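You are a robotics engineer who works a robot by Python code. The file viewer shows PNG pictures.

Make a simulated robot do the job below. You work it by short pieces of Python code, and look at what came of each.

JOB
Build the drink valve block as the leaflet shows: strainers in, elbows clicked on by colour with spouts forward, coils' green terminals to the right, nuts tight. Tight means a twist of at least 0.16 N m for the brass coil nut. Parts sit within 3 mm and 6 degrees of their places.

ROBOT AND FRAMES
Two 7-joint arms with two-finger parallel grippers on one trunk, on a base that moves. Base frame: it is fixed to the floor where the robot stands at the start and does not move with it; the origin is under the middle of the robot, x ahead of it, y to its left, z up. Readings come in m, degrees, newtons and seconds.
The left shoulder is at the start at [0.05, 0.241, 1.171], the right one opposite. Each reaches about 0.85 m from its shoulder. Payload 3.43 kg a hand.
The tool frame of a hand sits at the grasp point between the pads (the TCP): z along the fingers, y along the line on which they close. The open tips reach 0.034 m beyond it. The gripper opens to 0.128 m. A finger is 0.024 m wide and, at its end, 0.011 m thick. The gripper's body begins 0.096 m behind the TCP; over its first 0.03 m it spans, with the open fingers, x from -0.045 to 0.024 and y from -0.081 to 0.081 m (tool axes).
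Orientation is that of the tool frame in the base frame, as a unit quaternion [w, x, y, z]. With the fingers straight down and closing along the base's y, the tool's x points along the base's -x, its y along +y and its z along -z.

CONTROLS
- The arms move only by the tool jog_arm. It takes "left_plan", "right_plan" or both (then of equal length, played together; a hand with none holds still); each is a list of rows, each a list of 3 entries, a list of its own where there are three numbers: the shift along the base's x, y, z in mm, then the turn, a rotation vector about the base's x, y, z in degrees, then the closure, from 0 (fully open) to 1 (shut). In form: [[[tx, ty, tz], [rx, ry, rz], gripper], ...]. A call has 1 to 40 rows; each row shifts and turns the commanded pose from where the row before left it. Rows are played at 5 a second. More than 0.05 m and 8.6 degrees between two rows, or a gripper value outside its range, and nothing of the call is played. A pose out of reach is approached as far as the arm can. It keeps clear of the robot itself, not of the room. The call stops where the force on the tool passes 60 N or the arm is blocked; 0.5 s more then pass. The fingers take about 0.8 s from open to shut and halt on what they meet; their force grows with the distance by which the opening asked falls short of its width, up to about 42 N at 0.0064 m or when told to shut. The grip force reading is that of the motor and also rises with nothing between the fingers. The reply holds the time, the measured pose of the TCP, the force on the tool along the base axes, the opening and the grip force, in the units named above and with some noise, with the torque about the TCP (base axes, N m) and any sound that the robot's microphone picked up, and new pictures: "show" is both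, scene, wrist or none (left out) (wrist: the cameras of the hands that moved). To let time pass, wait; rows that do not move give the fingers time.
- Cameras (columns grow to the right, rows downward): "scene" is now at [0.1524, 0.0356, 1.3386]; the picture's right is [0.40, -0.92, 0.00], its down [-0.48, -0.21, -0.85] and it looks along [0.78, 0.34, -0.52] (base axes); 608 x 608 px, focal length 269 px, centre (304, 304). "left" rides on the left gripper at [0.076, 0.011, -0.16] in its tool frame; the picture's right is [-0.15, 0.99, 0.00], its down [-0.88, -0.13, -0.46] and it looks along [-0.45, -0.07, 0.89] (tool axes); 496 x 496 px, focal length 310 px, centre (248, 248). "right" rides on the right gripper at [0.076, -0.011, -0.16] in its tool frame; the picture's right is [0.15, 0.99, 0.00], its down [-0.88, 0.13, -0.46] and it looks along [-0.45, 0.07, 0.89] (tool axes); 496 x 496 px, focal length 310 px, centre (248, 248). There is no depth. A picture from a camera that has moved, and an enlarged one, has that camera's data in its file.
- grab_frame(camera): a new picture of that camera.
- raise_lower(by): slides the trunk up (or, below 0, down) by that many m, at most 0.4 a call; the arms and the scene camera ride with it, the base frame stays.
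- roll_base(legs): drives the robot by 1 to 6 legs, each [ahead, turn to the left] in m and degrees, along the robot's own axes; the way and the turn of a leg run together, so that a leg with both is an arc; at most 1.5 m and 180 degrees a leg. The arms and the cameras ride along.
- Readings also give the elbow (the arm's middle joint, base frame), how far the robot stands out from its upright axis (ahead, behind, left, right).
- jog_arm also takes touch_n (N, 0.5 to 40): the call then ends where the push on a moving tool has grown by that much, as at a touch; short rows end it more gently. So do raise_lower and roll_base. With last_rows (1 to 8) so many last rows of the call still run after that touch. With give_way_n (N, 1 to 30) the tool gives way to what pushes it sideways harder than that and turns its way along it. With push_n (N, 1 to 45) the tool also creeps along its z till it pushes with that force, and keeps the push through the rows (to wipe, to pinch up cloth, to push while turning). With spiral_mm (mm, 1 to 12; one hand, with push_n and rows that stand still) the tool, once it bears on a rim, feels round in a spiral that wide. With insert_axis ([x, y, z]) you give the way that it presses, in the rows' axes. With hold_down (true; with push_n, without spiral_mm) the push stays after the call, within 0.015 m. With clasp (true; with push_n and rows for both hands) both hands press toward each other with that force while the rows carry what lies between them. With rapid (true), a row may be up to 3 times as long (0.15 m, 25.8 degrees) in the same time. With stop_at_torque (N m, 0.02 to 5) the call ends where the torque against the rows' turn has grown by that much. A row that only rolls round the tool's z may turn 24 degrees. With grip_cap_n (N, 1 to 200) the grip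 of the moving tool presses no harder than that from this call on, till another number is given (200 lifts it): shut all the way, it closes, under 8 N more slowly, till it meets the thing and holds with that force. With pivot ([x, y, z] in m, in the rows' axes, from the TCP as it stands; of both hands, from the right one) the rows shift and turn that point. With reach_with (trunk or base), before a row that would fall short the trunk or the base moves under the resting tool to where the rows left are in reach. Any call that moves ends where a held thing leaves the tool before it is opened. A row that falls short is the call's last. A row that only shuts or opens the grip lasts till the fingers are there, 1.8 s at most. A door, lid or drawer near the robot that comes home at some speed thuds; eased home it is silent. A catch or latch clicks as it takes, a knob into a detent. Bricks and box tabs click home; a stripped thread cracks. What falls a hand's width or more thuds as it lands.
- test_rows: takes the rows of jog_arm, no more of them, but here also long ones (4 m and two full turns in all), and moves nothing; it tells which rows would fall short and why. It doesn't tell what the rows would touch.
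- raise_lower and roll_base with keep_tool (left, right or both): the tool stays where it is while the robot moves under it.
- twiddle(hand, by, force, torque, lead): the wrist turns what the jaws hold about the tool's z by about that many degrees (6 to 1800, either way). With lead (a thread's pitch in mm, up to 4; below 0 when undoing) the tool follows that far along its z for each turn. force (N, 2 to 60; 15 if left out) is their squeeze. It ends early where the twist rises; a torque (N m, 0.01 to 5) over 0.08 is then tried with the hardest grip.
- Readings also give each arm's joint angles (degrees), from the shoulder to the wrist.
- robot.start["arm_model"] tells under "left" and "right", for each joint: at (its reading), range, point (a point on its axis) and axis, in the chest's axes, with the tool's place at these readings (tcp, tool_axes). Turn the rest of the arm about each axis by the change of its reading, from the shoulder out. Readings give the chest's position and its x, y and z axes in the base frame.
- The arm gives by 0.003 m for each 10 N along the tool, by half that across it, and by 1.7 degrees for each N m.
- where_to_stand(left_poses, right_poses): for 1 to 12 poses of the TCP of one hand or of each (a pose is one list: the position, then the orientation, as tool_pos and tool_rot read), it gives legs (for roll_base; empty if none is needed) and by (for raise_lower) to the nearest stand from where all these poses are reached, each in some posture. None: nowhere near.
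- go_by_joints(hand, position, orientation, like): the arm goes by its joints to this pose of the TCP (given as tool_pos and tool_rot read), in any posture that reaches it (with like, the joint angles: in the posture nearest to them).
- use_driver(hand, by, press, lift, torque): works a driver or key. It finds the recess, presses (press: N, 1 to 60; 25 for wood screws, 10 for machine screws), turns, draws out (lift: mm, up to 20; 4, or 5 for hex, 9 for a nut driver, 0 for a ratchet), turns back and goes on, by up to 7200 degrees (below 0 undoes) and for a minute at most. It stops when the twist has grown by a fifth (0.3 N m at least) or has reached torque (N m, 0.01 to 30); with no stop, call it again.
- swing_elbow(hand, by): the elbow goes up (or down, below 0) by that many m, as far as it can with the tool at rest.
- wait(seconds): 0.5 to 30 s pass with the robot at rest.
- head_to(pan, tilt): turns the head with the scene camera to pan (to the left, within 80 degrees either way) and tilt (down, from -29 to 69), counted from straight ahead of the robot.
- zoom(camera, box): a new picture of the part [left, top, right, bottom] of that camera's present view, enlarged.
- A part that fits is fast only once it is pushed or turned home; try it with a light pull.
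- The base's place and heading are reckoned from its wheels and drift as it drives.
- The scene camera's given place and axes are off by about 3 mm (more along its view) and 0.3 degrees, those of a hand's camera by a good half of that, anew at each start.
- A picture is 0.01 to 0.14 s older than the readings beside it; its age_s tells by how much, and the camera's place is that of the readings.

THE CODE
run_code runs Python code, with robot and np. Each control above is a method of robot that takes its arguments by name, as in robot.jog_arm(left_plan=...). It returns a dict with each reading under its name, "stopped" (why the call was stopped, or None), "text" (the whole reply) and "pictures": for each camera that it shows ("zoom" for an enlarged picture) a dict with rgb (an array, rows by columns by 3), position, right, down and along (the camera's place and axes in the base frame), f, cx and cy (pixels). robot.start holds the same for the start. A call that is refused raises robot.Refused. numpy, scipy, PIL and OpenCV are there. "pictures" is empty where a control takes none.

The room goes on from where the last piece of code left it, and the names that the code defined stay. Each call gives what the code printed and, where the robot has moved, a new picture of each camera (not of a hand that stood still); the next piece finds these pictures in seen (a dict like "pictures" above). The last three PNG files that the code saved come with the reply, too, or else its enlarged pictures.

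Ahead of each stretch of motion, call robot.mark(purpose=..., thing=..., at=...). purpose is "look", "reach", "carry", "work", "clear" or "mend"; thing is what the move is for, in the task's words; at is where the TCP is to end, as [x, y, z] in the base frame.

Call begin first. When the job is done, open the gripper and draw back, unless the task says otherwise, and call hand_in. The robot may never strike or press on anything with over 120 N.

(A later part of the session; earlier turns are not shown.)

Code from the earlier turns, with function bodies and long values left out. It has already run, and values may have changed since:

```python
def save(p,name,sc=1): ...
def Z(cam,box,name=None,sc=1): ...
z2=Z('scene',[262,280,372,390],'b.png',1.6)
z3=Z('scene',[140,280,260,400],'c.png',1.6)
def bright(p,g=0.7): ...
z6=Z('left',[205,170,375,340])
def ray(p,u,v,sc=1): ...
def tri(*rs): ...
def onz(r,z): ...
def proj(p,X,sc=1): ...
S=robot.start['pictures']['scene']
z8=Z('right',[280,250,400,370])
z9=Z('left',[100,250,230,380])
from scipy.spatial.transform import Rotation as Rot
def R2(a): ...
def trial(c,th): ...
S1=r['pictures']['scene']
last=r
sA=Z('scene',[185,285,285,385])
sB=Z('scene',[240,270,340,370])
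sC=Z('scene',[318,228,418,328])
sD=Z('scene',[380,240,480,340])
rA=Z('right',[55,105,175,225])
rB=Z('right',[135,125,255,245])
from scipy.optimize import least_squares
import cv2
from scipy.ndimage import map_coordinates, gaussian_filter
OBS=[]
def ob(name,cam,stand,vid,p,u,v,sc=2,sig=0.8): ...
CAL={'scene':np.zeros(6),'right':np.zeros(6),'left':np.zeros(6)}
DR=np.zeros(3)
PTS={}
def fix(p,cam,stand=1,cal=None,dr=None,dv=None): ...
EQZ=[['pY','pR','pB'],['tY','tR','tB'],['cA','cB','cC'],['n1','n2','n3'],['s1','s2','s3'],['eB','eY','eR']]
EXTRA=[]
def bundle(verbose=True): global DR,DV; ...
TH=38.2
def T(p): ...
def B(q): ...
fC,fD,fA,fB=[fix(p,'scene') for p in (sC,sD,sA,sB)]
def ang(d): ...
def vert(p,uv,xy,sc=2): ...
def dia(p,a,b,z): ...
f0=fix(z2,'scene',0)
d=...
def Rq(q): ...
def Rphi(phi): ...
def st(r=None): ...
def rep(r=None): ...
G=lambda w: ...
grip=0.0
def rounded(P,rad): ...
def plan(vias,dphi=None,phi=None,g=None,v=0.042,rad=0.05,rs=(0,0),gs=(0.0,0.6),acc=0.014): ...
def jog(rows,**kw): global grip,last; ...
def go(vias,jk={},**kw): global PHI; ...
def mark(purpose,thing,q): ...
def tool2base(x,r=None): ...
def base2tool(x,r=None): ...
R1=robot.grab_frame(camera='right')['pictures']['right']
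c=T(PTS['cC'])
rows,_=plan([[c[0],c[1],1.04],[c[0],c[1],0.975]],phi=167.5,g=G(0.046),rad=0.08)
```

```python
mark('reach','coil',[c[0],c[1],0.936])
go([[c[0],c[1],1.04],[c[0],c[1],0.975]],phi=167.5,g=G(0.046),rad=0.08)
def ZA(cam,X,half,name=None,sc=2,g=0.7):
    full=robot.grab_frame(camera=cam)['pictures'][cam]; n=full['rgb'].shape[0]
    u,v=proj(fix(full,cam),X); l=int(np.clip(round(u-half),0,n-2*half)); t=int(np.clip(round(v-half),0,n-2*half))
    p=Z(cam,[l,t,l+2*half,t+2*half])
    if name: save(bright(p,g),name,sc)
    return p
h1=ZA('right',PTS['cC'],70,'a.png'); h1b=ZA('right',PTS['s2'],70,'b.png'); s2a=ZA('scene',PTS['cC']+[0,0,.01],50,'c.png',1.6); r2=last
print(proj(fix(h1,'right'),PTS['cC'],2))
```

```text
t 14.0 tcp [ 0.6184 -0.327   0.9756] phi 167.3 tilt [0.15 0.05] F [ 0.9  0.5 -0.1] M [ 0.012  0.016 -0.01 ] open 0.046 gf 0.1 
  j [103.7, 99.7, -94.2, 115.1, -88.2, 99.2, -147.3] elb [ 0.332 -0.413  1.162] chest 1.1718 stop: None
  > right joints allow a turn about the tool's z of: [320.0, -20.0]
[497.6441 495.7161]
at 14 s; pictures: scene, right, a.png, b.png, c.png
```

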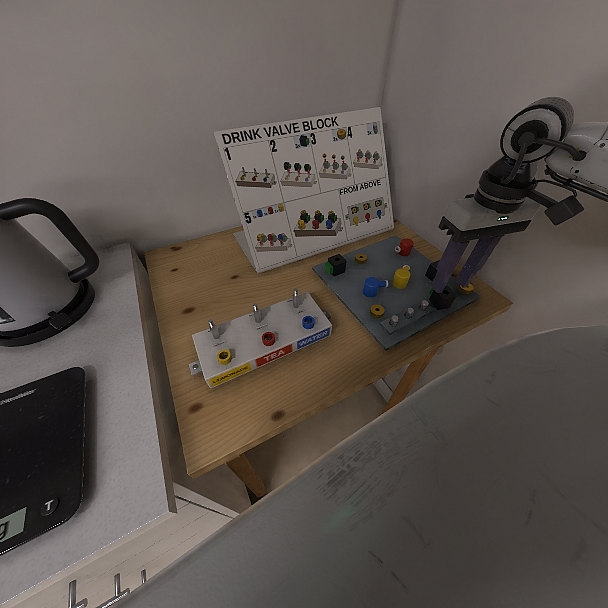

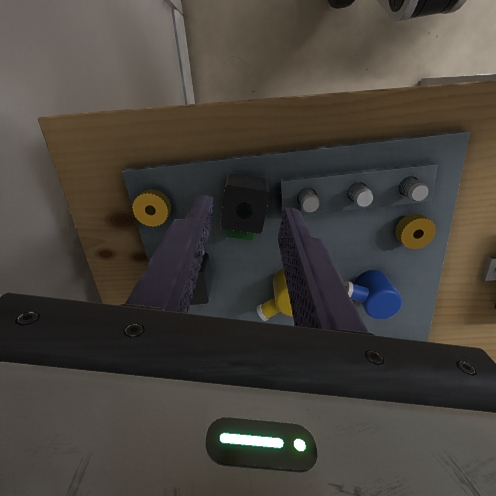

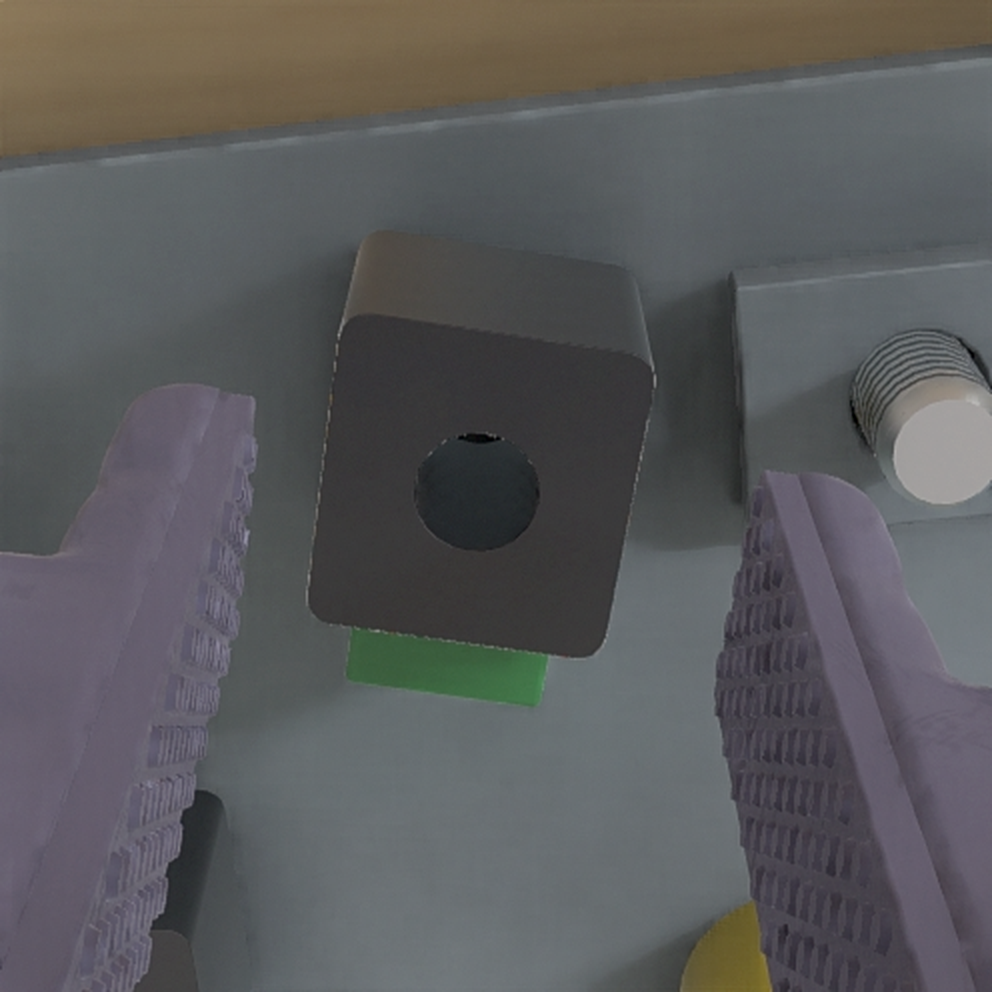

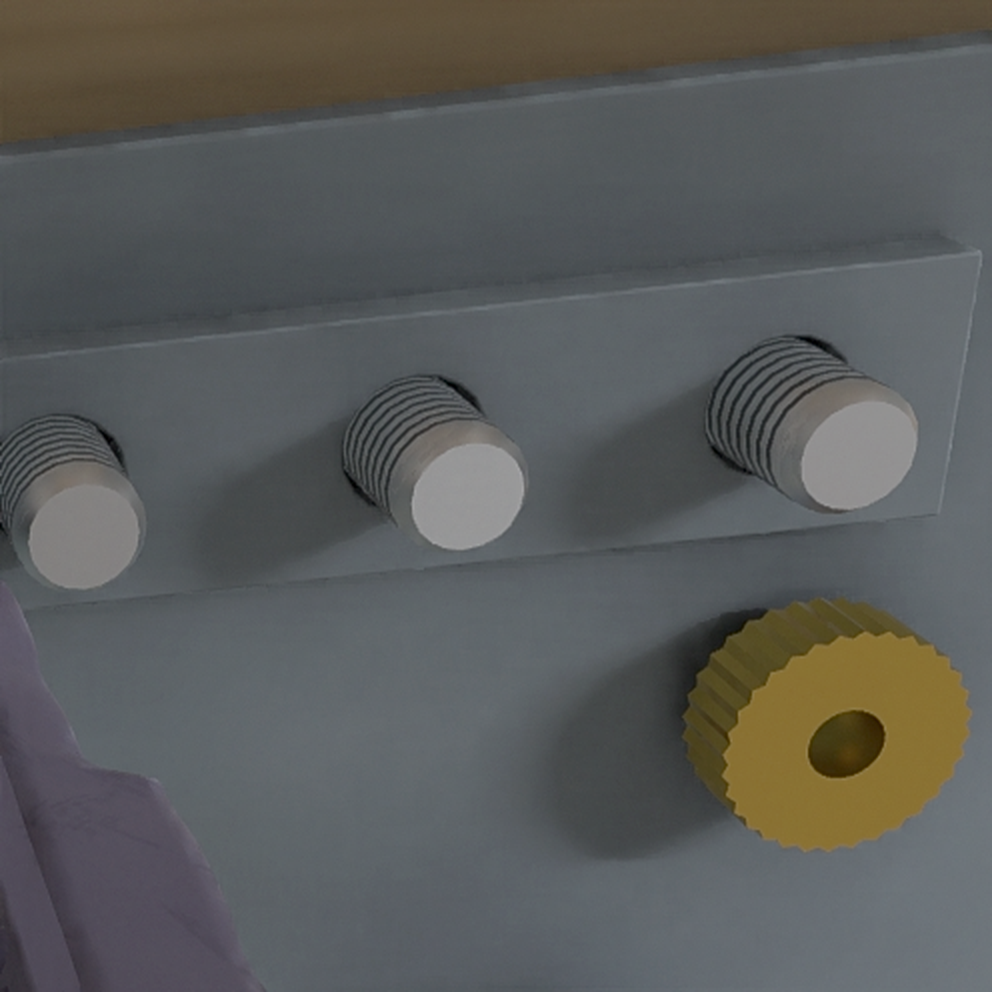

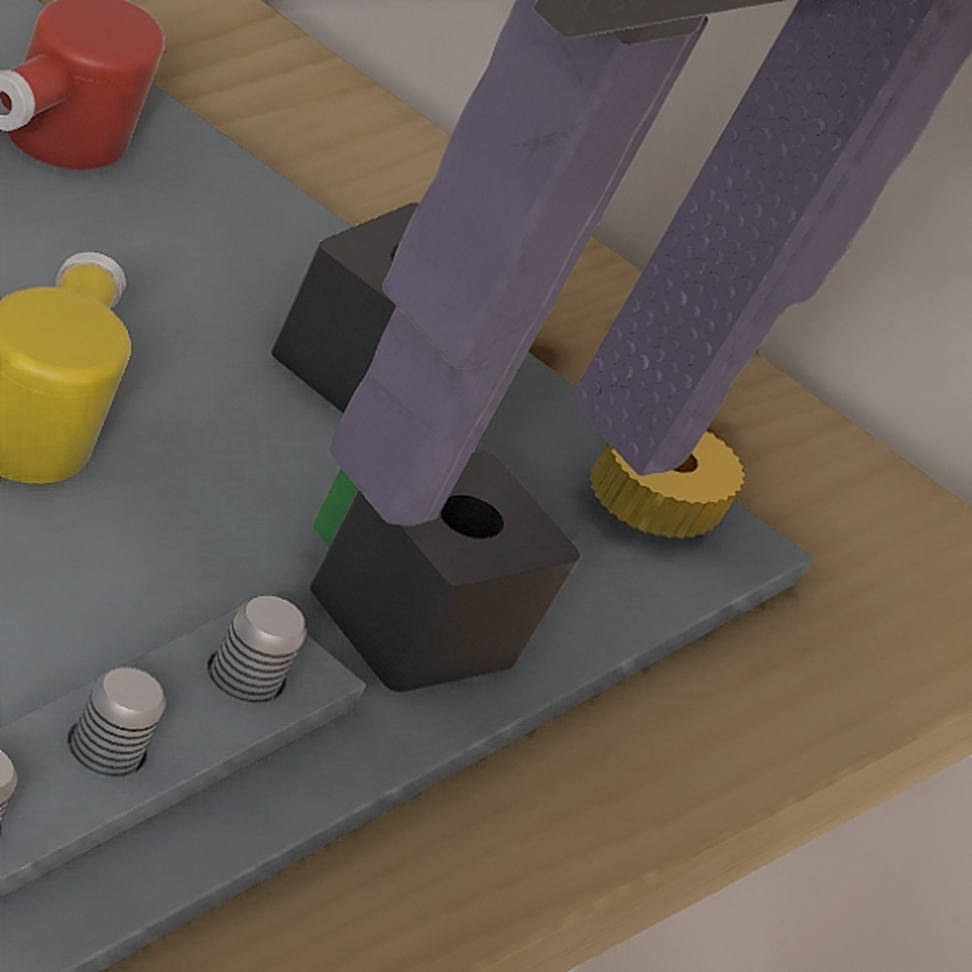

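```python
def circ(p,cam,uv,z,r,sc=2,w=0.0012,draw=None,arc=None,fixr=False):
    """fit a level circle at height z near pixel uv; returns base centre, radius, centre pixel(sc)"""
    q=fix(p,cam); c=onz(ray(q,*uv,sc),z); im=gaussian_filter((np.asarray(p['rgb'],float)/255)**0.6,(1,1,0))
    a=np.linspace(0,2*np.pi,120,endpoint=False) if arc is None else np.radians(np.concatenate([np.linspace(a0,a1,50) for a0,a1 in arc])+TH)
    e=np.stack([np.cos(a),np.sin(a),0*a],1)
    for it in range(3):
        rr=r+np.linspace(-w,w,61)*(1 if it==0 else .5)
        X=c+e[:,None,:]*rr[None,:,None]; U=proj(q,X)-0.5
        I=np.stack([map_coordinates(im[...,k],[U[...,1],U[...,0]],order=1,mode='nearest') for k in range(3)],-1)
        gr=gaussian_filter(np.linalg.norm(np.gradient(I,axis=1),axis=-1),(0.7,2)); k=gr.argmax(1); E=X[np.arange(len(a)),k]
        s=least_squares(lambda x:np.r_[(np.linalg.norm(E[:,:2]-x[:2],axis=1)-(r if fixr else x[2])),1e-3*(x[2]-r)]*1e4,[c[0],c[1],r],loss='cauchy',x_scale=1e-3)
        c=np.r_[s.x[:2],z]; r=s.x[2]
    if draw:
        o=cv2.imread(draw)
        for u in proj(q,c+e*r,sc)[::2]: cv2.circle(o,(int(u[0]),int(u[1])),1,(0,255,0),-1)
        u=proj(q,c,sc); cv2.drawMarker(o,(int(u[0]),int(u[1])),(0,0,255),cv2.MARKER_CROSS,14,1); cv2.imwrite(draw,o)
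    print('  circ',T(c),'d %.2f'%(2000*r),'inl %.2f'%np.mean(np.abs(s.fun)<1.5),'px',proj(q,c,sc).round(1))
    return c,r,proj(q,c,sc)
def obc(n,cam,vid,p,uv,r,sc=2,sig=0.5,**kw):
    global OBS
    if uv is None: uv=proj(fix(p,cam),PTS[n],sc)
    c,r,u=circ(p,cam,uv,PTS[n][2],r,sc,**kw)
    OBS[:]=[o for o in OBS if not(o[0]==n and o[3]==vid)]; ob(n,cam,1,vid,p,*u,sc,sig)
h1c=ZA('right',PTS['n3'],50)
obc('cC','right','r2',h1,(477,491),.0063); obc('n3','right','r2',h1c,None,.0043,w=.003)
for n,uv in {'s3':(83,536),'s2':(467,496),'s1':(859,455)}.items(): obc(n,'right','r2',h1b,uv,.0059,w=.0006)
obc('n2','right','r2',h1b,(846,744),.0043)
for n,p,uv,r in [('pY',sA,(469,854),.0075),('pR',sA,(1012,631),.0075),('pB',sB,(832,614),.0075),('cA',sC,(234,381),.0063),('n1',sC,(525,350),.0043),('n2',sC,(724,990),.0043),('cB',sD,(732,311),.0063),('cC',sD,(797,632),.0063),('n3',sD,(1055,560),.0043)]: obc(n,'scene','s1',p,uv,r,w=.0008)
for n,p,uv in [('pB',rA,(283,394)),('pR',rA,(817,513)),('pY',rB,(667,462))]: obc(n,'right','r1',p,uv,.0075,w=.0008)
bundle()
for n in PTS: print(n,T(PTS[n]))
q=fix(h1,'right')
for a,b in [((340,345),(309,590)),((653,385),(609,630))]: print(ang(T(onz(ray(q,*a,2),PTS['cC'][2])-onz(ray(q,*b,2),PTS['cC'][2]))))
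print(base2tool(PTS['cC']))
for uv in [(254,397),(765,473)]: print(base2tool(onz(ray(q,*uv,2),last['right_tool_pos'][2]-0.034))*1000)
x,e=tri(ray(q,254,397,2),ray(fix(s2a,'scene'),643,474,1.6)); print(base2tool(x)*1000,e)
```

```text
circ [ 0.6178 -0.3298  0.9234] d 12.55 inl 0.90 px [477.7 493.5]
  circ [ 0.6191 -0.4036  0.9055] d 8.49 inl 1.00 px [479.4 490.2]
  circ [ 0.6197 -0.2807  0.9153] d 11.48 inl 1.00 px [ 84.  537.4]
  circ [ 0.6181 -0.2412  0.9153] d 11.47 inl 1.00 px [467.9 497.2]
  circ [ 0.6164 -0.2016  0.9153] d 11.47 inl 0.92 px [858.6 455.9]
  circ [ 0.6542 -0.1914  0.9055] d 8.48 inl 1.00 px [846.4 744.6]
  circ [0.679  0.1157 0.9273] d 15.10 inl 0.98 px [468.8 855.4]
  circ [0.679  0.036  0.9273] d 15.06 inl 0.99 px [1012.   632.1]
  circ [ 0.679  -0.0436  0.9273] d 15.05 inl 0.79 px [832.2 613.9]
  circ [ 0.8091 -0.1881  0.9234] d 12.56 inl 0.92 px [234.7 381.6]
  circ [ 0.8086 -0.2582  0.9055] d 8.40 inl 0.86 px [525.9 351.5]
  circ [ 0.6549 -0.1884  0.9055] d 8.49 inl 0.98 px [723.9 991.4]
  circ [ 0.6838 -0.3812  0.9234] d 12.66 inl 0.81 px [732.4 311.6]
  circ [ 0.618  -0.3277  0.9234] d 12.69 inl 0.88 px [797.3 633.3]
  circ [ 0.6193 -0.4023  0.9055] d 8.48 inl 0.89 px [1055.4  561.6]
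  circ [ 0.6793 -0.0438  0.9273] d 15.01 inl 0.83 px [283.3 394.6]
  circ [0.6794 0.0359 0.9273] d 14.94 inl 0.95 px [817.  514.3]
  circ [0.6794 0.1156 0.9273] d 15.04 inl 0.99 px [667.8 463.6]
cost 11.810913983185436 n 192
scene [ 2.1967 -0.2218 -1.8294] [-0.0423 -0.1583  0.0077] sd [1.1832 1.2994 1.4542]
right [ 0.1965 -0.3606 -1.5638] [ 0.0485  0.0292 -0.0047] sd [0.9594 0.9853 1.5894]
cA [0.7545 0.3522 0.921 ] [1.31 1.11 1.63]
cB [0.7753 0.122  0.921 ] [1.26 1.05 1.63]
cC [0.6903 0.1232 0.921 ] [1.08 0.99 1.63]
eB [0.6958 0.2708 0.9196] [1.8  1.19 1.97]
eR [0.8571 0.1883 0.9196] [2.35 1.27 1.97]
eY [0.7363 0.2051 0.9196] [1.92 1.19 1.97]
n1 [0.7975 0.2966 0.903 ] [1.33 1.11 1.62]
n2 [0.6329 0.2561 0.903 ] [1.03 1.03 1.62]
n3 [0.7375 0.0654 0.903 ] [1.14 1.   1.63]
pB [0.562  0.3852 0.9252] [1.17 1.05 1.8 ]
pR [0.5125 0.4482 0.9252] [1.11 1.05 1.8 ]
pY [0.463  0.5111 0.9252] [1.06 1.07 1.8 ]
s1 [0.6092 0.2243 0.9129] [1.01 1.01 1.6 ]
s2 [0.6352 0.1939 0.9129] [1.03 1.   1.6 ]
s3 [0.6612 0.1634 0.9129] [1.05 0.99 1.6 ]
scr [0.4525 0.5688 0.8882] [1.18 1.24 2.27]
tB [0.6027 0.4173 0.96  ] [1.24 1.08 1.8 ]
tR [0.5533 0.4802 0.96  ] [1.17 1.09 1.8 ]
tY [0.5038 0.5432 0.96  ] [1.12 1.11 1.8 ]
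cA [ 0.8107 -0.1898  0.921 ]
cB [ 0.6847 -0.3836  0.921 ]
cC [ 0.6187 -0.3301  0.921 ]
eB [ 0.7142 -0.2175  0.9196]
eR [ 0.79   -0.3821  0.9196]
eY [ 0.7054 -0.2942  0.9196]
n1 [ 0.8101 -0.2601  0.903 ]
n2 [ 0.6557 -0.1902  0.903 ]
n3 [ 0.6199 -0.4047  0.903 ]
pB [ 0.6798 -0.0448  0.9252]
pR [0.6799 0.0352 0.9252]
pY [0.68   0.1153 0.9252]
s1 [ 0.6175 -0.2005  0.9129]
s2 [ 0.6191 -0.2404  0.9129]
s3 [ 0.6207 -0.2805  0.9129]
scr [0.7074 0.1672 0.8882]
tB [ 0.7317 -0.0448  0.96  ]
tR [0.7318 0.0352 0.96  ]
tY [0.7318 0.1153 0.96  ]
167.0314711210909
167.85958418372607
[-0.0009 -0.003   0.0546]
[ 12.7911 -25.258   33.9314]
[12.6046 22.0787 34.0033]
[ 12.1876 -25.2771  35.1955] [0.19, 0.19]
at 14 s; pictures: 043_zoom.png
```

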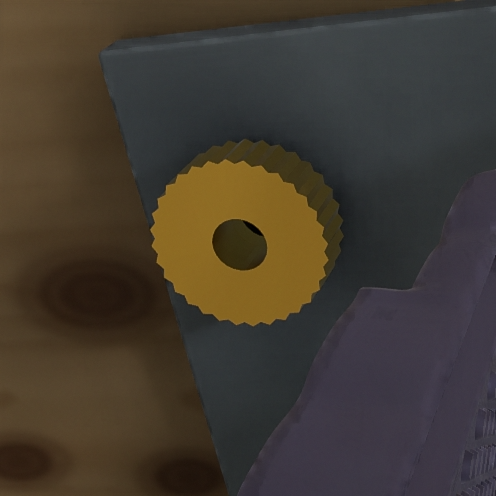

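```python
for uv in [(617/744*180,150+156/744*180),(617/744*180,150+296/744*180),(316+121/744*180,180+150/744*180),(316+79/744*180,180+275/744*180)]:
    print(base2tool(onz(ray(fix(R1,'right'),*uv),r['right_tool_pos'][2]-0.035),r)*1000)
print('cam in tool',base2tool(h1['position']),Rq(last['right_tool_rot']).inv().apply(h1['along']),Rq(r['right_tool_rot']).inv().apply(R1['along']))
c=T(PTS['cC'])
mark('reach','coil',[c[0],c[1],0.934])
rows,PHI=plan([[c[0],c[1]+0.0004,0.96],[c[0],c[1]+0.0004,0.934]],phi=167.4,v=0.015,acc=0.008)
jog(rows)
jog([[[0,0,0],[0,0,0],1.0]],grip_cap_n=25)
h2=ZA('right',PTS['cC'],70,'a.png'); s2b=ZA('scene',PTS['cC']+[0,0,.01],50,'c.png',1.6); r3=last
cc,_,_=circ(h2,'right',proj(fix(h2,'right'),PTS['cC'],2),PTS['cC'][2],.0063,w=.002,draw='a.png'); print(base2tool(cc)*1000)
```

```text
Traceback (most recent call last):
  File "code15", line 2, in <module>
    print(base2tool(onz(ray(fix(R1,'right'),*uv),r['right_tool_pos'][2]-0.035),r)*1000)
                                                 ~^^^^^^^^^^^^^^^^^^
TypeError: 'float' object is not subscriptable
at 14 s; pictures: none, as the robot has not moved
```

```python
r1s={'right_tool_pos':[0.4134,0.5153,1.163],'right_tool_rot':[0.0,-0.363,0.932,-0.001]}
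for uv in [(617/744*180,150+156/744*180),(617/744*180,150+296/744*180),(316+121/744*180,180+150/744*180),(316+79/744*180,180+275/744*180)]:
    print(base2tool(onz(ray(fix(R1,'right'),*uv),1.163-0.035),r1s)*1000)
print('cam in tool',base2tool(h1['position']),Rq(last['right_tool_rot']).inv().apply(h1['along']),Rq(r1s['right_tool_rot']).inv().apply(R1['along']))
c=T(PTS['cC'])
mark('reach','coil',[c[0],c[1],0.934])
rows,PHI=plan([[c[0],c[1]+0.0004,0.96],[c[0],c[1]+0.0004,0.934]],phi=167.4,v=0.015,acc=0.008)
jog(rows)
jog([[[0,0,0],[0,0,0],1.0]],grip_cap_n=25)
h2=ZA('right',PTS['cC'],70,'a.png'); s2b=ZA('scene',PTS['cC']+[0,0,.01],50,'c.png',1.6); r3=last
cc,_,_=circ(h2,'right',proj(fix(h2,'right'),PTS['cC'],2),PTS['cC'][2],.0063,w=.002,draw='a.png'); print(base2tool(cc)*1000)
```

```text
[ 11.6476 -65.6854  35.1309]
[-12.1587 -65.5833  35.1134]
[11.1745 65.4152 34.8863]
[-12.0407  64.8681  34.8705]
cam in tool [ 0.076  -0.0121 -0.1575] [-0.4505  0.0675  0.8902] [-0.4503  0.0687  0.8902]
t 15.4 tcp [ 0.6197 -0.3296  0.9347] phi 167.3 tilt [0.26 0.01] F [-0.1  0.5  0.2] M [-0.011 -0.03   0.04 ] open 0.046 gf 0.0 
  j [99.3, 100.3, -98.2, 115.0, -91.1, 91.4, -148.2] elb [ 0.326 -0.411  1.162] chest 1.1718 stop: None
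  > right joints allow a turn about the tool's z of: [320.0, -20.0]
t 16.7 tcp [ 0.6194 -0.3298  0.9349] phi 167.5 tilt [0.05 0.1 ] F [-0.3  0.5  0. ] M [-0.011  0.034  0.03 ] open 0.0312 gf 24.8 
  j [99.2, 100.2, -98.0, 114.9, -91.0, 91.7, -148.2] elb [ 0.331 -0.411  1.162] chest 1.1718 stop: None
  > right_mean force: [-0.12, 0.08, 0.38]
  > right joints allow a turn about the tool's z of: [320.0, -20.0]
  circ [ 0.6194 -0.3328  0.921 ] d 12.79 inl 0.94 px [462.9 501.4]
[-0.6668 -2.9543 13.9354]
at 17 s; pictures: scene, right, c.png, a.png
```

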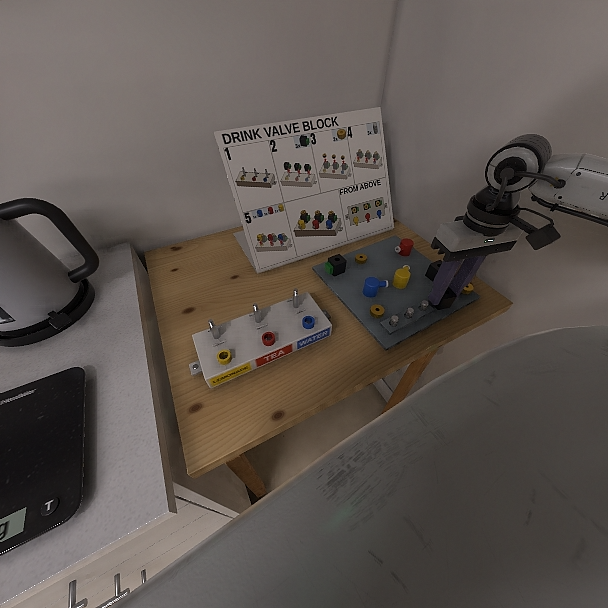

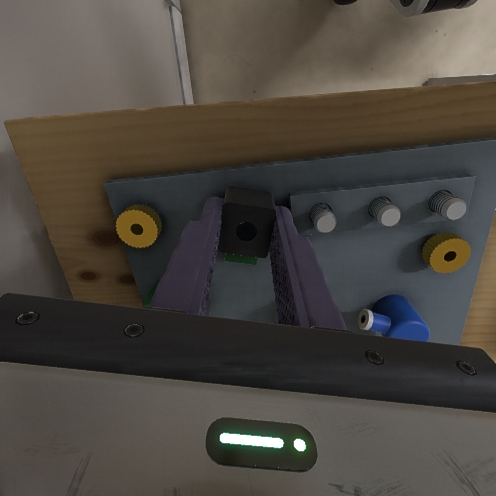

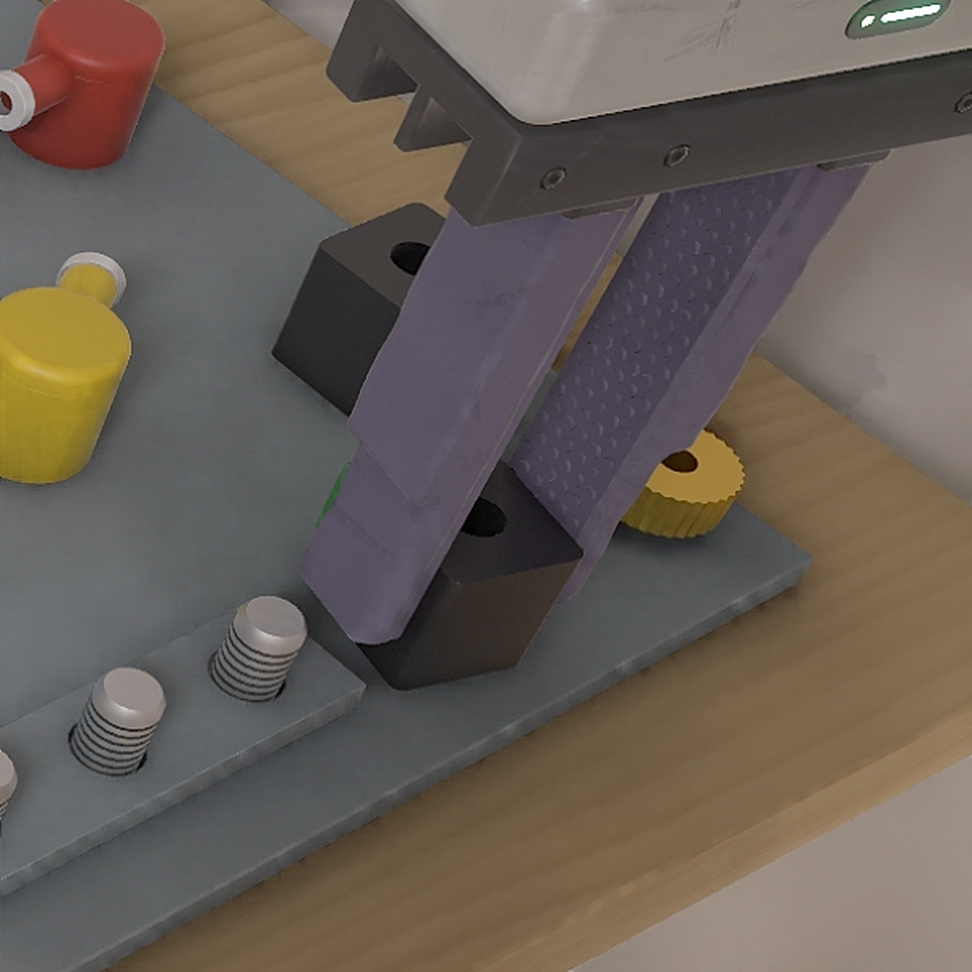

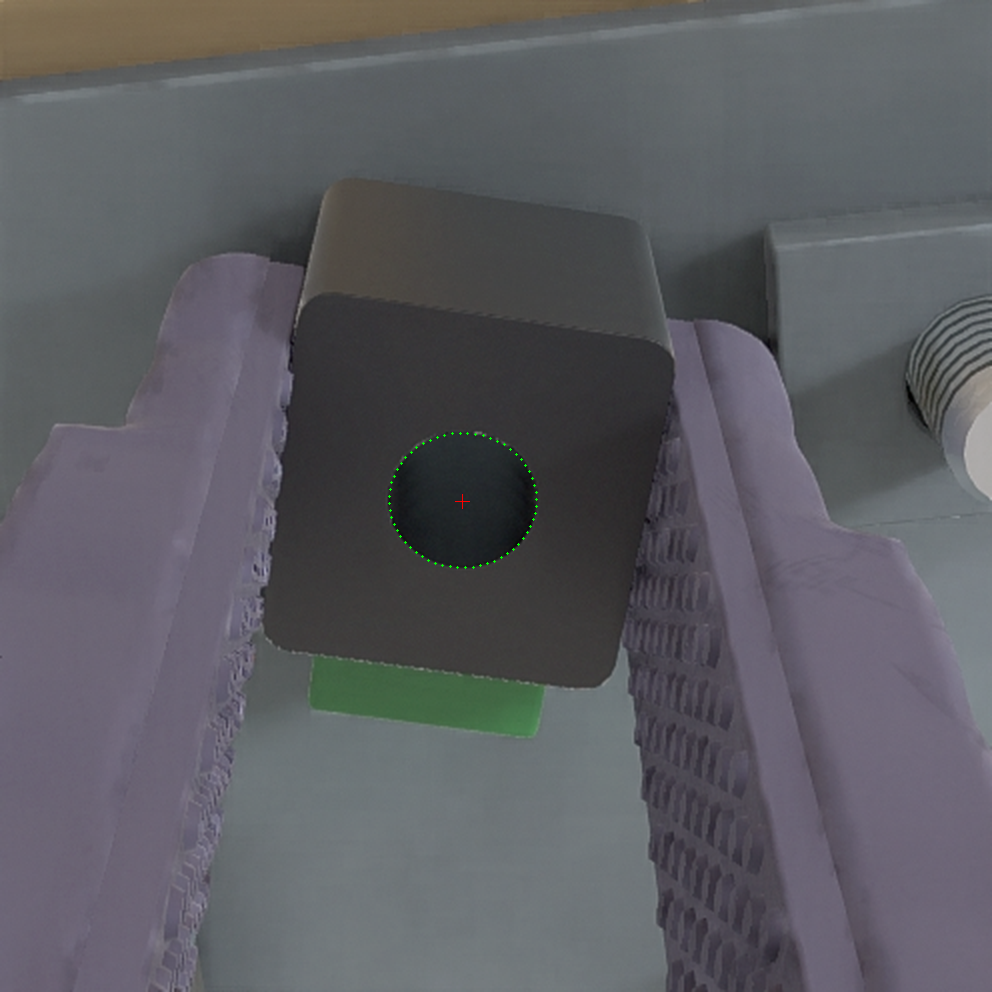

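```python
import time
print('h2',base2tool(h2['position']))
for i in range(6):
    g=robot.grab_frame(camera='right'); p=g['pictures']['right']
    print(g.get('clock'),g.get('right_tool_pos'),p['position'],p['along'],base2tool(p['position']),p['age_s']); time.sleep(0.2)
print(g['text'])
for p in (h1,h1b,h1c): print(p['position'],p['along'],base2tool(p['position'],r2))
for p in (S1,sA,sD,s2a,s2b): print(p['position'],p['along'])
```

```text
h2 [ 0.0754 -0.0131 -0.1594]
None None [0.6285 0.079  1.0942] [ 0.3774  0.2552 -0.8902] [ 0.0754 -0.0131 -0.1594] 0.026
None None [0.6285 0.079  1.0942] [ 0.3774  0.2552 -0.8902] [ 0.0754 -0.0131 -0.1594] 0.026
None None [0.6285 0.079  1.0942] [ 0.3774  0.2552 -0.8902] [ 0.0754 -0.0131 -0.1594] 0.026
None None [0.6285 0.079  1.0942] [ 0.3774  0.2552 -0.8902] [ 0.0754 -0.0131 -0.1594] 0.026
None None [0.6285 0.079  1.0942] [ 0.3774  0.2552 -0.8902] [ 0.0754 -0.0131 -0.1594] 0.026
None None [0.6285 0.079  1.0942] [ 0.3774  0.2552 -0.8902] [ 0.0754 -0.0131 -0.1594] 0.026
taken
[0.6246 0.0813 1.1329] [ 0.3787  0.2573 -0.889 ] [ 0.076  -0.0121 -0.1575]
[0.6246 0.0813 1.1329] [ 0.3787  0.2573 -0.889 ] [ 0.076  -0.0121 -0.1575]
[0.6246 0.0813 1.1329] [ 0.3787  0.2573 -0.889 ] [ 0.076  -0.0121 -0.1575]
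[0.258  0.3368 1.3141] [ 0.6559  0.1245 -0.7445]
[0.258  0.3368 1.3141] [ 0.6559  0.1245 -0.7445]
[0.258  0.3368 1.3141] [ 0.6559  0.1245 -0.7445]
[0.2578 0.3369 1.3142] [ 0.6563  0.1243 -0.7442]
[0.2579 0.337  1.3142] [ 0.6563  0.1243 -0.7442]
at 17 s; pictures: none, as the robot has not moved
```

```python
h2b=ZA('right',PTS['s2'],90); h2c=ZA('right',PTS['n3'],50)
for n,p,rr in [('s1',h2b,.00575),('s2',h2b,.00575),('s3',h2b,.00575),('n2',h2b,.00425),('n3',h2c,.00425)]:
    print(n,T(PTS[n])); 
save(bright(h2b),'a.png',2); save(bright(h2c),'b.png',2)
for n,p,rr,f in [('s1',h2b,.00575,'a.png'),('s2',h2b,.00575,'a.png'),('s3',h2b,.00575,'a.png'),('n2',h2b,.00425,'a.png'),('n3',h2c,.00425,'b.png')]:
    circ(p,'right',proj(fix(p,'right'),PTS[n],2),PTS[n][2],rr,w=.002,draw=f)
print(seen['right']['position'],last['text'])
```

```text
s1 [ 0.6175 -0.2005  0.9129]
s2 [ 0.6191 -0.2404  0.9129]
s3 [ 0.6207 -0.2805  0.9129]
n2 [ 0.6557 -0.1902  0.903 ]
n3 [ 0.6199 -0.4047  0.903 ]
  circ [ 0.6183 -0.2016  0.9129] d 11.72 inl 0.89 px [846.1 467.8]
  circ [ 0.6198 -0.2418  0.9129] d 11.69 inl 0.97 px [483.6 504.8]
  circ [ 0.6213 -0.282   0.9129] d 11.70 inl 0.93 px [128.6 540.7]
  circ [ 0.6568 -0.1914  0.903 ] d 8.58 inl 1.00 px [811.1 718.5]
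  circ [ 0.6203 -0.4071  0.903 ] d 8.65 inl 1.00 px [465.6 500.3]
[0.6285 0.079  1.0942] clock: 16.7
left_tool_pos: [0.1038, 0.8335, 1.1638]
left_tool_rot: [0.0, -0.363, 0.932, -0.001]
left_wrist_force: [0.0, 0.4, -0.6]
left_mean force: [0.13, 0.23, 0.56]
left_torque: [0.01, -0.01, 0.02]
left_opening: 0.128
left_grip_force: 0.0
left_joint angles: [-1.0, 123.3, 17.0, 98.5, 125.6, -98.3, 16.6]
left_elbow: [-0.1545, 0.6907, 1.3411]
right_tool_pos: [0.6907, 0.1238, 0.9349]
right_tool_rot: [0.0, -0.222, 0.975, 0.001]
right_wrist_force: [-0.6, 0.2, 0.0]
right_mean force: [-0.12, 0.08, 0.38]
right_torque: [-0.03, 0.02, 0.03]
right_opening: 0.0312
right_grip_force: 24.8
right_joint angles: [99.2, 100.2, -98.0, 114.9, -91.0, 91.7, -148.2]
right_elbow: [0.5141, -0.1183, 1.1622]
right joints allow a turn about the tool's z of: [320.0, -20.0]
trunk travel left (down, up): [-0.342, 0.059]
robot x, y, heading: [0.128, 0.2764, 42.5]
stands out: [0.405, 0.28, 0.567, 0.605]
chest position: [0.1294, 0.2746, 1.1718]
chest axes: [[0.7356, 0.6775, 0.0], [-0.6775, 0.7356, 0.0], [0.0, 0.0, 1.0]]
head pan, tilt: [-31.9, 48.1]
at 17 s; pictures: a.png, b.png
```

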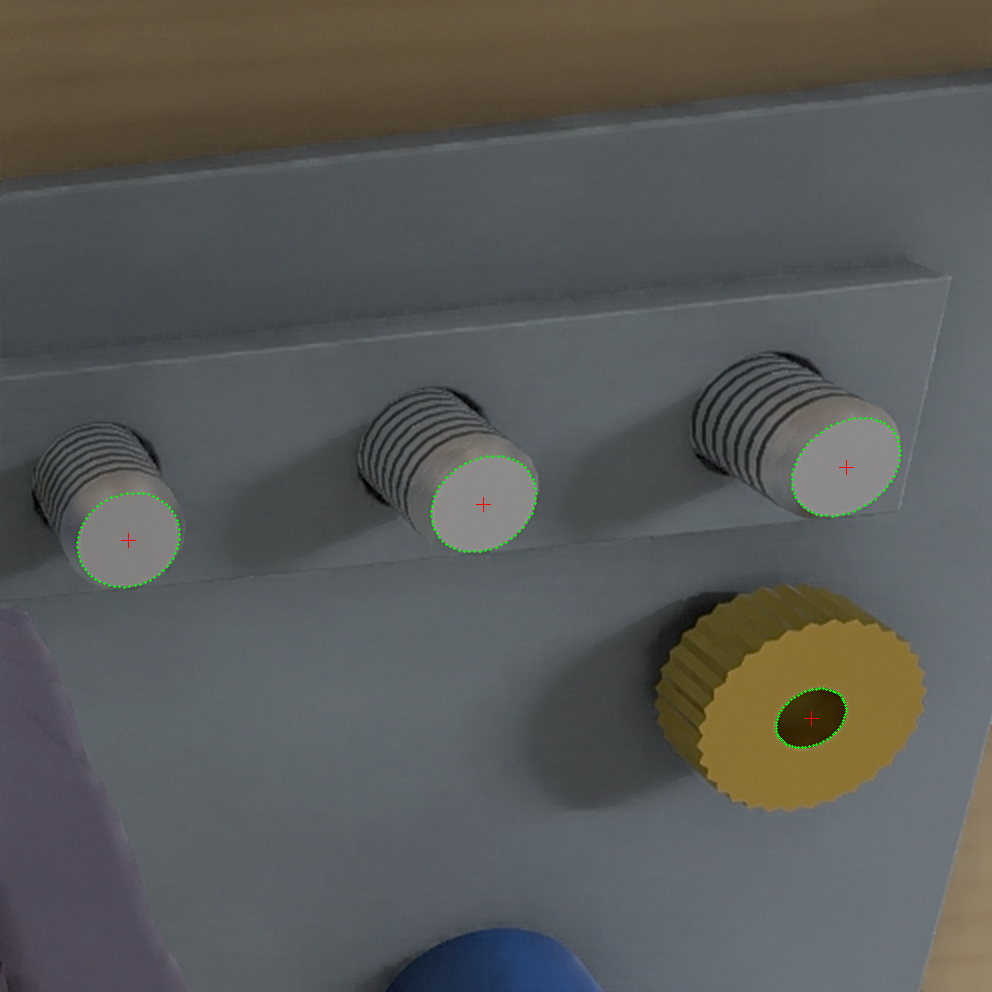

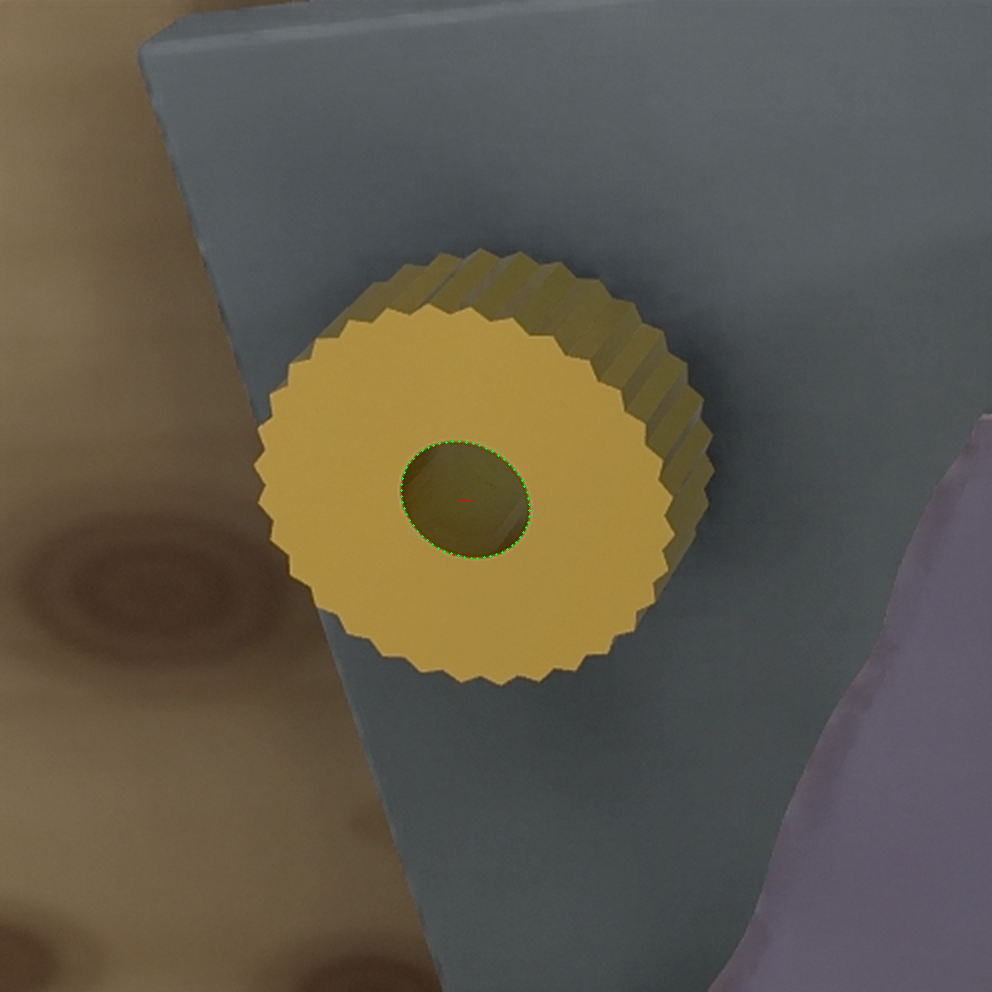

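```python
CT=np.array([0.076,-0.011,-0.16])
def tp(p,r=None):
    q=dict(p); q['pos_raw']=p.get('pos_raw',p['position']); q['position']=tool2base(CT,r); return q
_ZA=ZA
def ZA(cam,X,half,name=None,sc=2,g=0.7):
    p=_ZA(cam,X,half,name,sc,g); return tp(p) if cam=='right' else p
RS={'r0':robot.start,'r1':r1s,'r2':r2,'r3':r3}
OBS[:]=[(o[:4]+(tp(o[4],RS[o[3]]),)+o[5:]) if o[1]=='right' else o for o in OBS]
for n,p,rr in [('s1',h2b,.00575),('s2',h2b,.00575),('s3',h2b,.00575),('n2',h2b,.00425),('n3',h2c,.00425)]: obc(n,'right','r3',tp(p),None,rr,w=.0015)
import inspect
def bundle(verbose=True):
    global DR,DV
    names=sorted({o[0] for o in OBS}); vids=sorted({o[3] for o in OBS})
    for n in names:
        if n not in PTS:
            oo=[o for o in OBS if o[0]==n]
            rs=[ray(fix(o[4],o[1],o[2]),o[5],o[6]) for o in oo]
            PTS[n]=tri(*rs)[0] if len({o[3] for o in oo})>1 else onz(rs[0],0.91)
    x0=np.r_[CAL['scene'],CAL['right'],CAL['left'],DR,np.concatenate([DV.get(v,np.zeros(6)) for v in vids]),np.concatenate([PTS[n] for n in names])]
    nv=21+6*len(vids)
    GR={v:[i for i,o in enumerate(OBS) if o[3]==v] for v in vids}
    K=np.array([[o[4]['f'],o[4]['cx'],o[4]['cy'],o[5],o[6],o[7]] for o in OBS]); NI=np.array([names.index(o[0]) for o in OBS])
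    def un(x): return {'scene':x[:6],'right':x[6:12],'left':x[12:18]},x[18:21],dict(zip(vids,x[21:nv].reshape(-1,6))),dict(zip(names,x[nv:].reshape(-1,3)))
    def f(x):
        cal,dr,dv,P=un(x); E=np.zeros((len(OBS),2)); PP=x[nv:].reshape(-1,3)
        for v,ii in GR.items():
            o=OBS[ii[0]]; q=fix(o[4],o[1],o[2],cal,dr,dv[v]); q.update(f=1,cx=0,cy=0); k=K[ii]
            E[ii]=(proj(q,PP[NI[ii]])*k[:,:1]+k[:,1:3]-k[:,3:5])/k[:,5:]
        res=list(E.ravel())
        for c,k in (('scene',1),('right',.6),('left',.6)): res+=list(cal[c]/(k*np.array([.002,.002,.004,.004,.004,.004])))
        res+=list(dr/[.01,.01,.03])
        for v in vids: res+=list(dv[v]/(np.array([.0005]*3+[.001]*3)*(2 if v[1:]=='0' else 1)))
        for g in EQZ:
            g=[n for n in g if n in P]
            for a in g[1:]: res.append((P[a][2]-P[g[0]][2])/.0001)
        res+=list((P['pY']+P['pB']-2*P['pR'])/.00005)+list((P['tY']-P['pY']-P['tR']+P['pR'])/.00005)+list((P['tB']-P['pB']-P['tR']+P['pR'])/.00005)
        for e in EXTRA: res+=list(e(P,cal))
        return np.array(res)
    s=least_squares(f,x0,x_scale=0.001,loss='soft_l1',f_scale=2,max_nfev=25)
    cal,DR,DV,P=un(s.x); CAL.update(cal); PTS.update(P)
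    sd=np.sqrt(np.diag(np.linalg.pinv(s.jac.T@s.jac)))
    print('cost',s.cost,'n',len(s.fun))
    for i,o in enumerate(OBS):
        if np.abs(s.fun[2*i:2*i+2]).max()>2.5: print('big',o[0],o[3],s.fun[2*i:2*i+2])
    if verbose:
        for i,c in enumerate(('scene','right')): print(c,CAL[c][:3]*1000,np.degrees(CAL[c][3:]),'sd',sd[6*i:6*i+3]*1000)
        for v in vids: print(v,(T(DV[v][:3])*1000).round(2),np.degrees(DV[v][3:]).round(2))
        for i,n in enumerate(names): print(n,T(PTS[n]),(sd[nv+3*i:nv+3*i+3]*1000).round(2))
bundle(False)
cc,_,_=circ(tp(h2),'right',(463,501),PTS['cC'][2],.0063); held=base2tool(cc); print('held',held*1000)
def tcp_for(X,held,phi):
    return T(np.asarray(X)-Rphi(phi).apply([held[0],held[1],0]))
t=tcp_for(PTS['tY'],held,90); p0=st()[0]
mark('carry','coil',[t[0],t[1],0.961])
go([[p0[0],p0[1],1.045],[t[0],t[1],1.045],[t[0],t[1],1.018]],phi=90,rs=(0.035,0.01))
r4=last
h3=ZA('right',tool2base(held),70,'a.png'); s3a=ZA('scene',PTS['tY'],50,'c.png',1.6)
```

```text
circ [ 0.6184 -0.1989  0.9129] d 11.76 inl 0.91 px [846.1 467.8]
  circ [ 0.62   -0.2393  0.9129] d 11.73 inl 0.97 px [483.6 504.7]
  circ [ 0.6215 -0.2797  0.9129] d 11.74 inl 0.94 px [128.6 540.7]
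  circ [ 0.6571 -0.1887  0.903 ] d 8.61 inl 1.00 px [811.1 718.5]
  circ [ 0.6204 -0.4051  0.903 ] d 8.68 inl 1.00 px [465.6 500.3]
cost 13.274797372758211 n 208
  circ [ 0.6186 -0.3307  0.9226] d 12.71 inl 0.93 px [462.9 501.4]
held [ 0.4956 -1.0595 12.345 ]
t 18.0 tcp [ 0.6275 -0.2939  1.0403] phi 154.0 tilt [ 0.13 -0.22] F [-0.4  0.1 -0.3] M [-0.006 -0.008  0.02 ] open 0.0197 gf 0.1 
  j [104.4, 92.5, -83.2, 114.9, -81.5, 109.4, -125.8] elb [ 0.37  -0.409  1.177] chest 1.1696 stop: stopped in row 5 (right hand): the held thing left the tool; the commanded pose is now the measured one
  > right joints allow a turn about the tool's z of: [290.0, -40.0]
  > stopped in row 5 (right hand): the held thing left the tool; the commanded pose is now the measured one
at 19 s; pictures: scene, right, a.png, c.png
```

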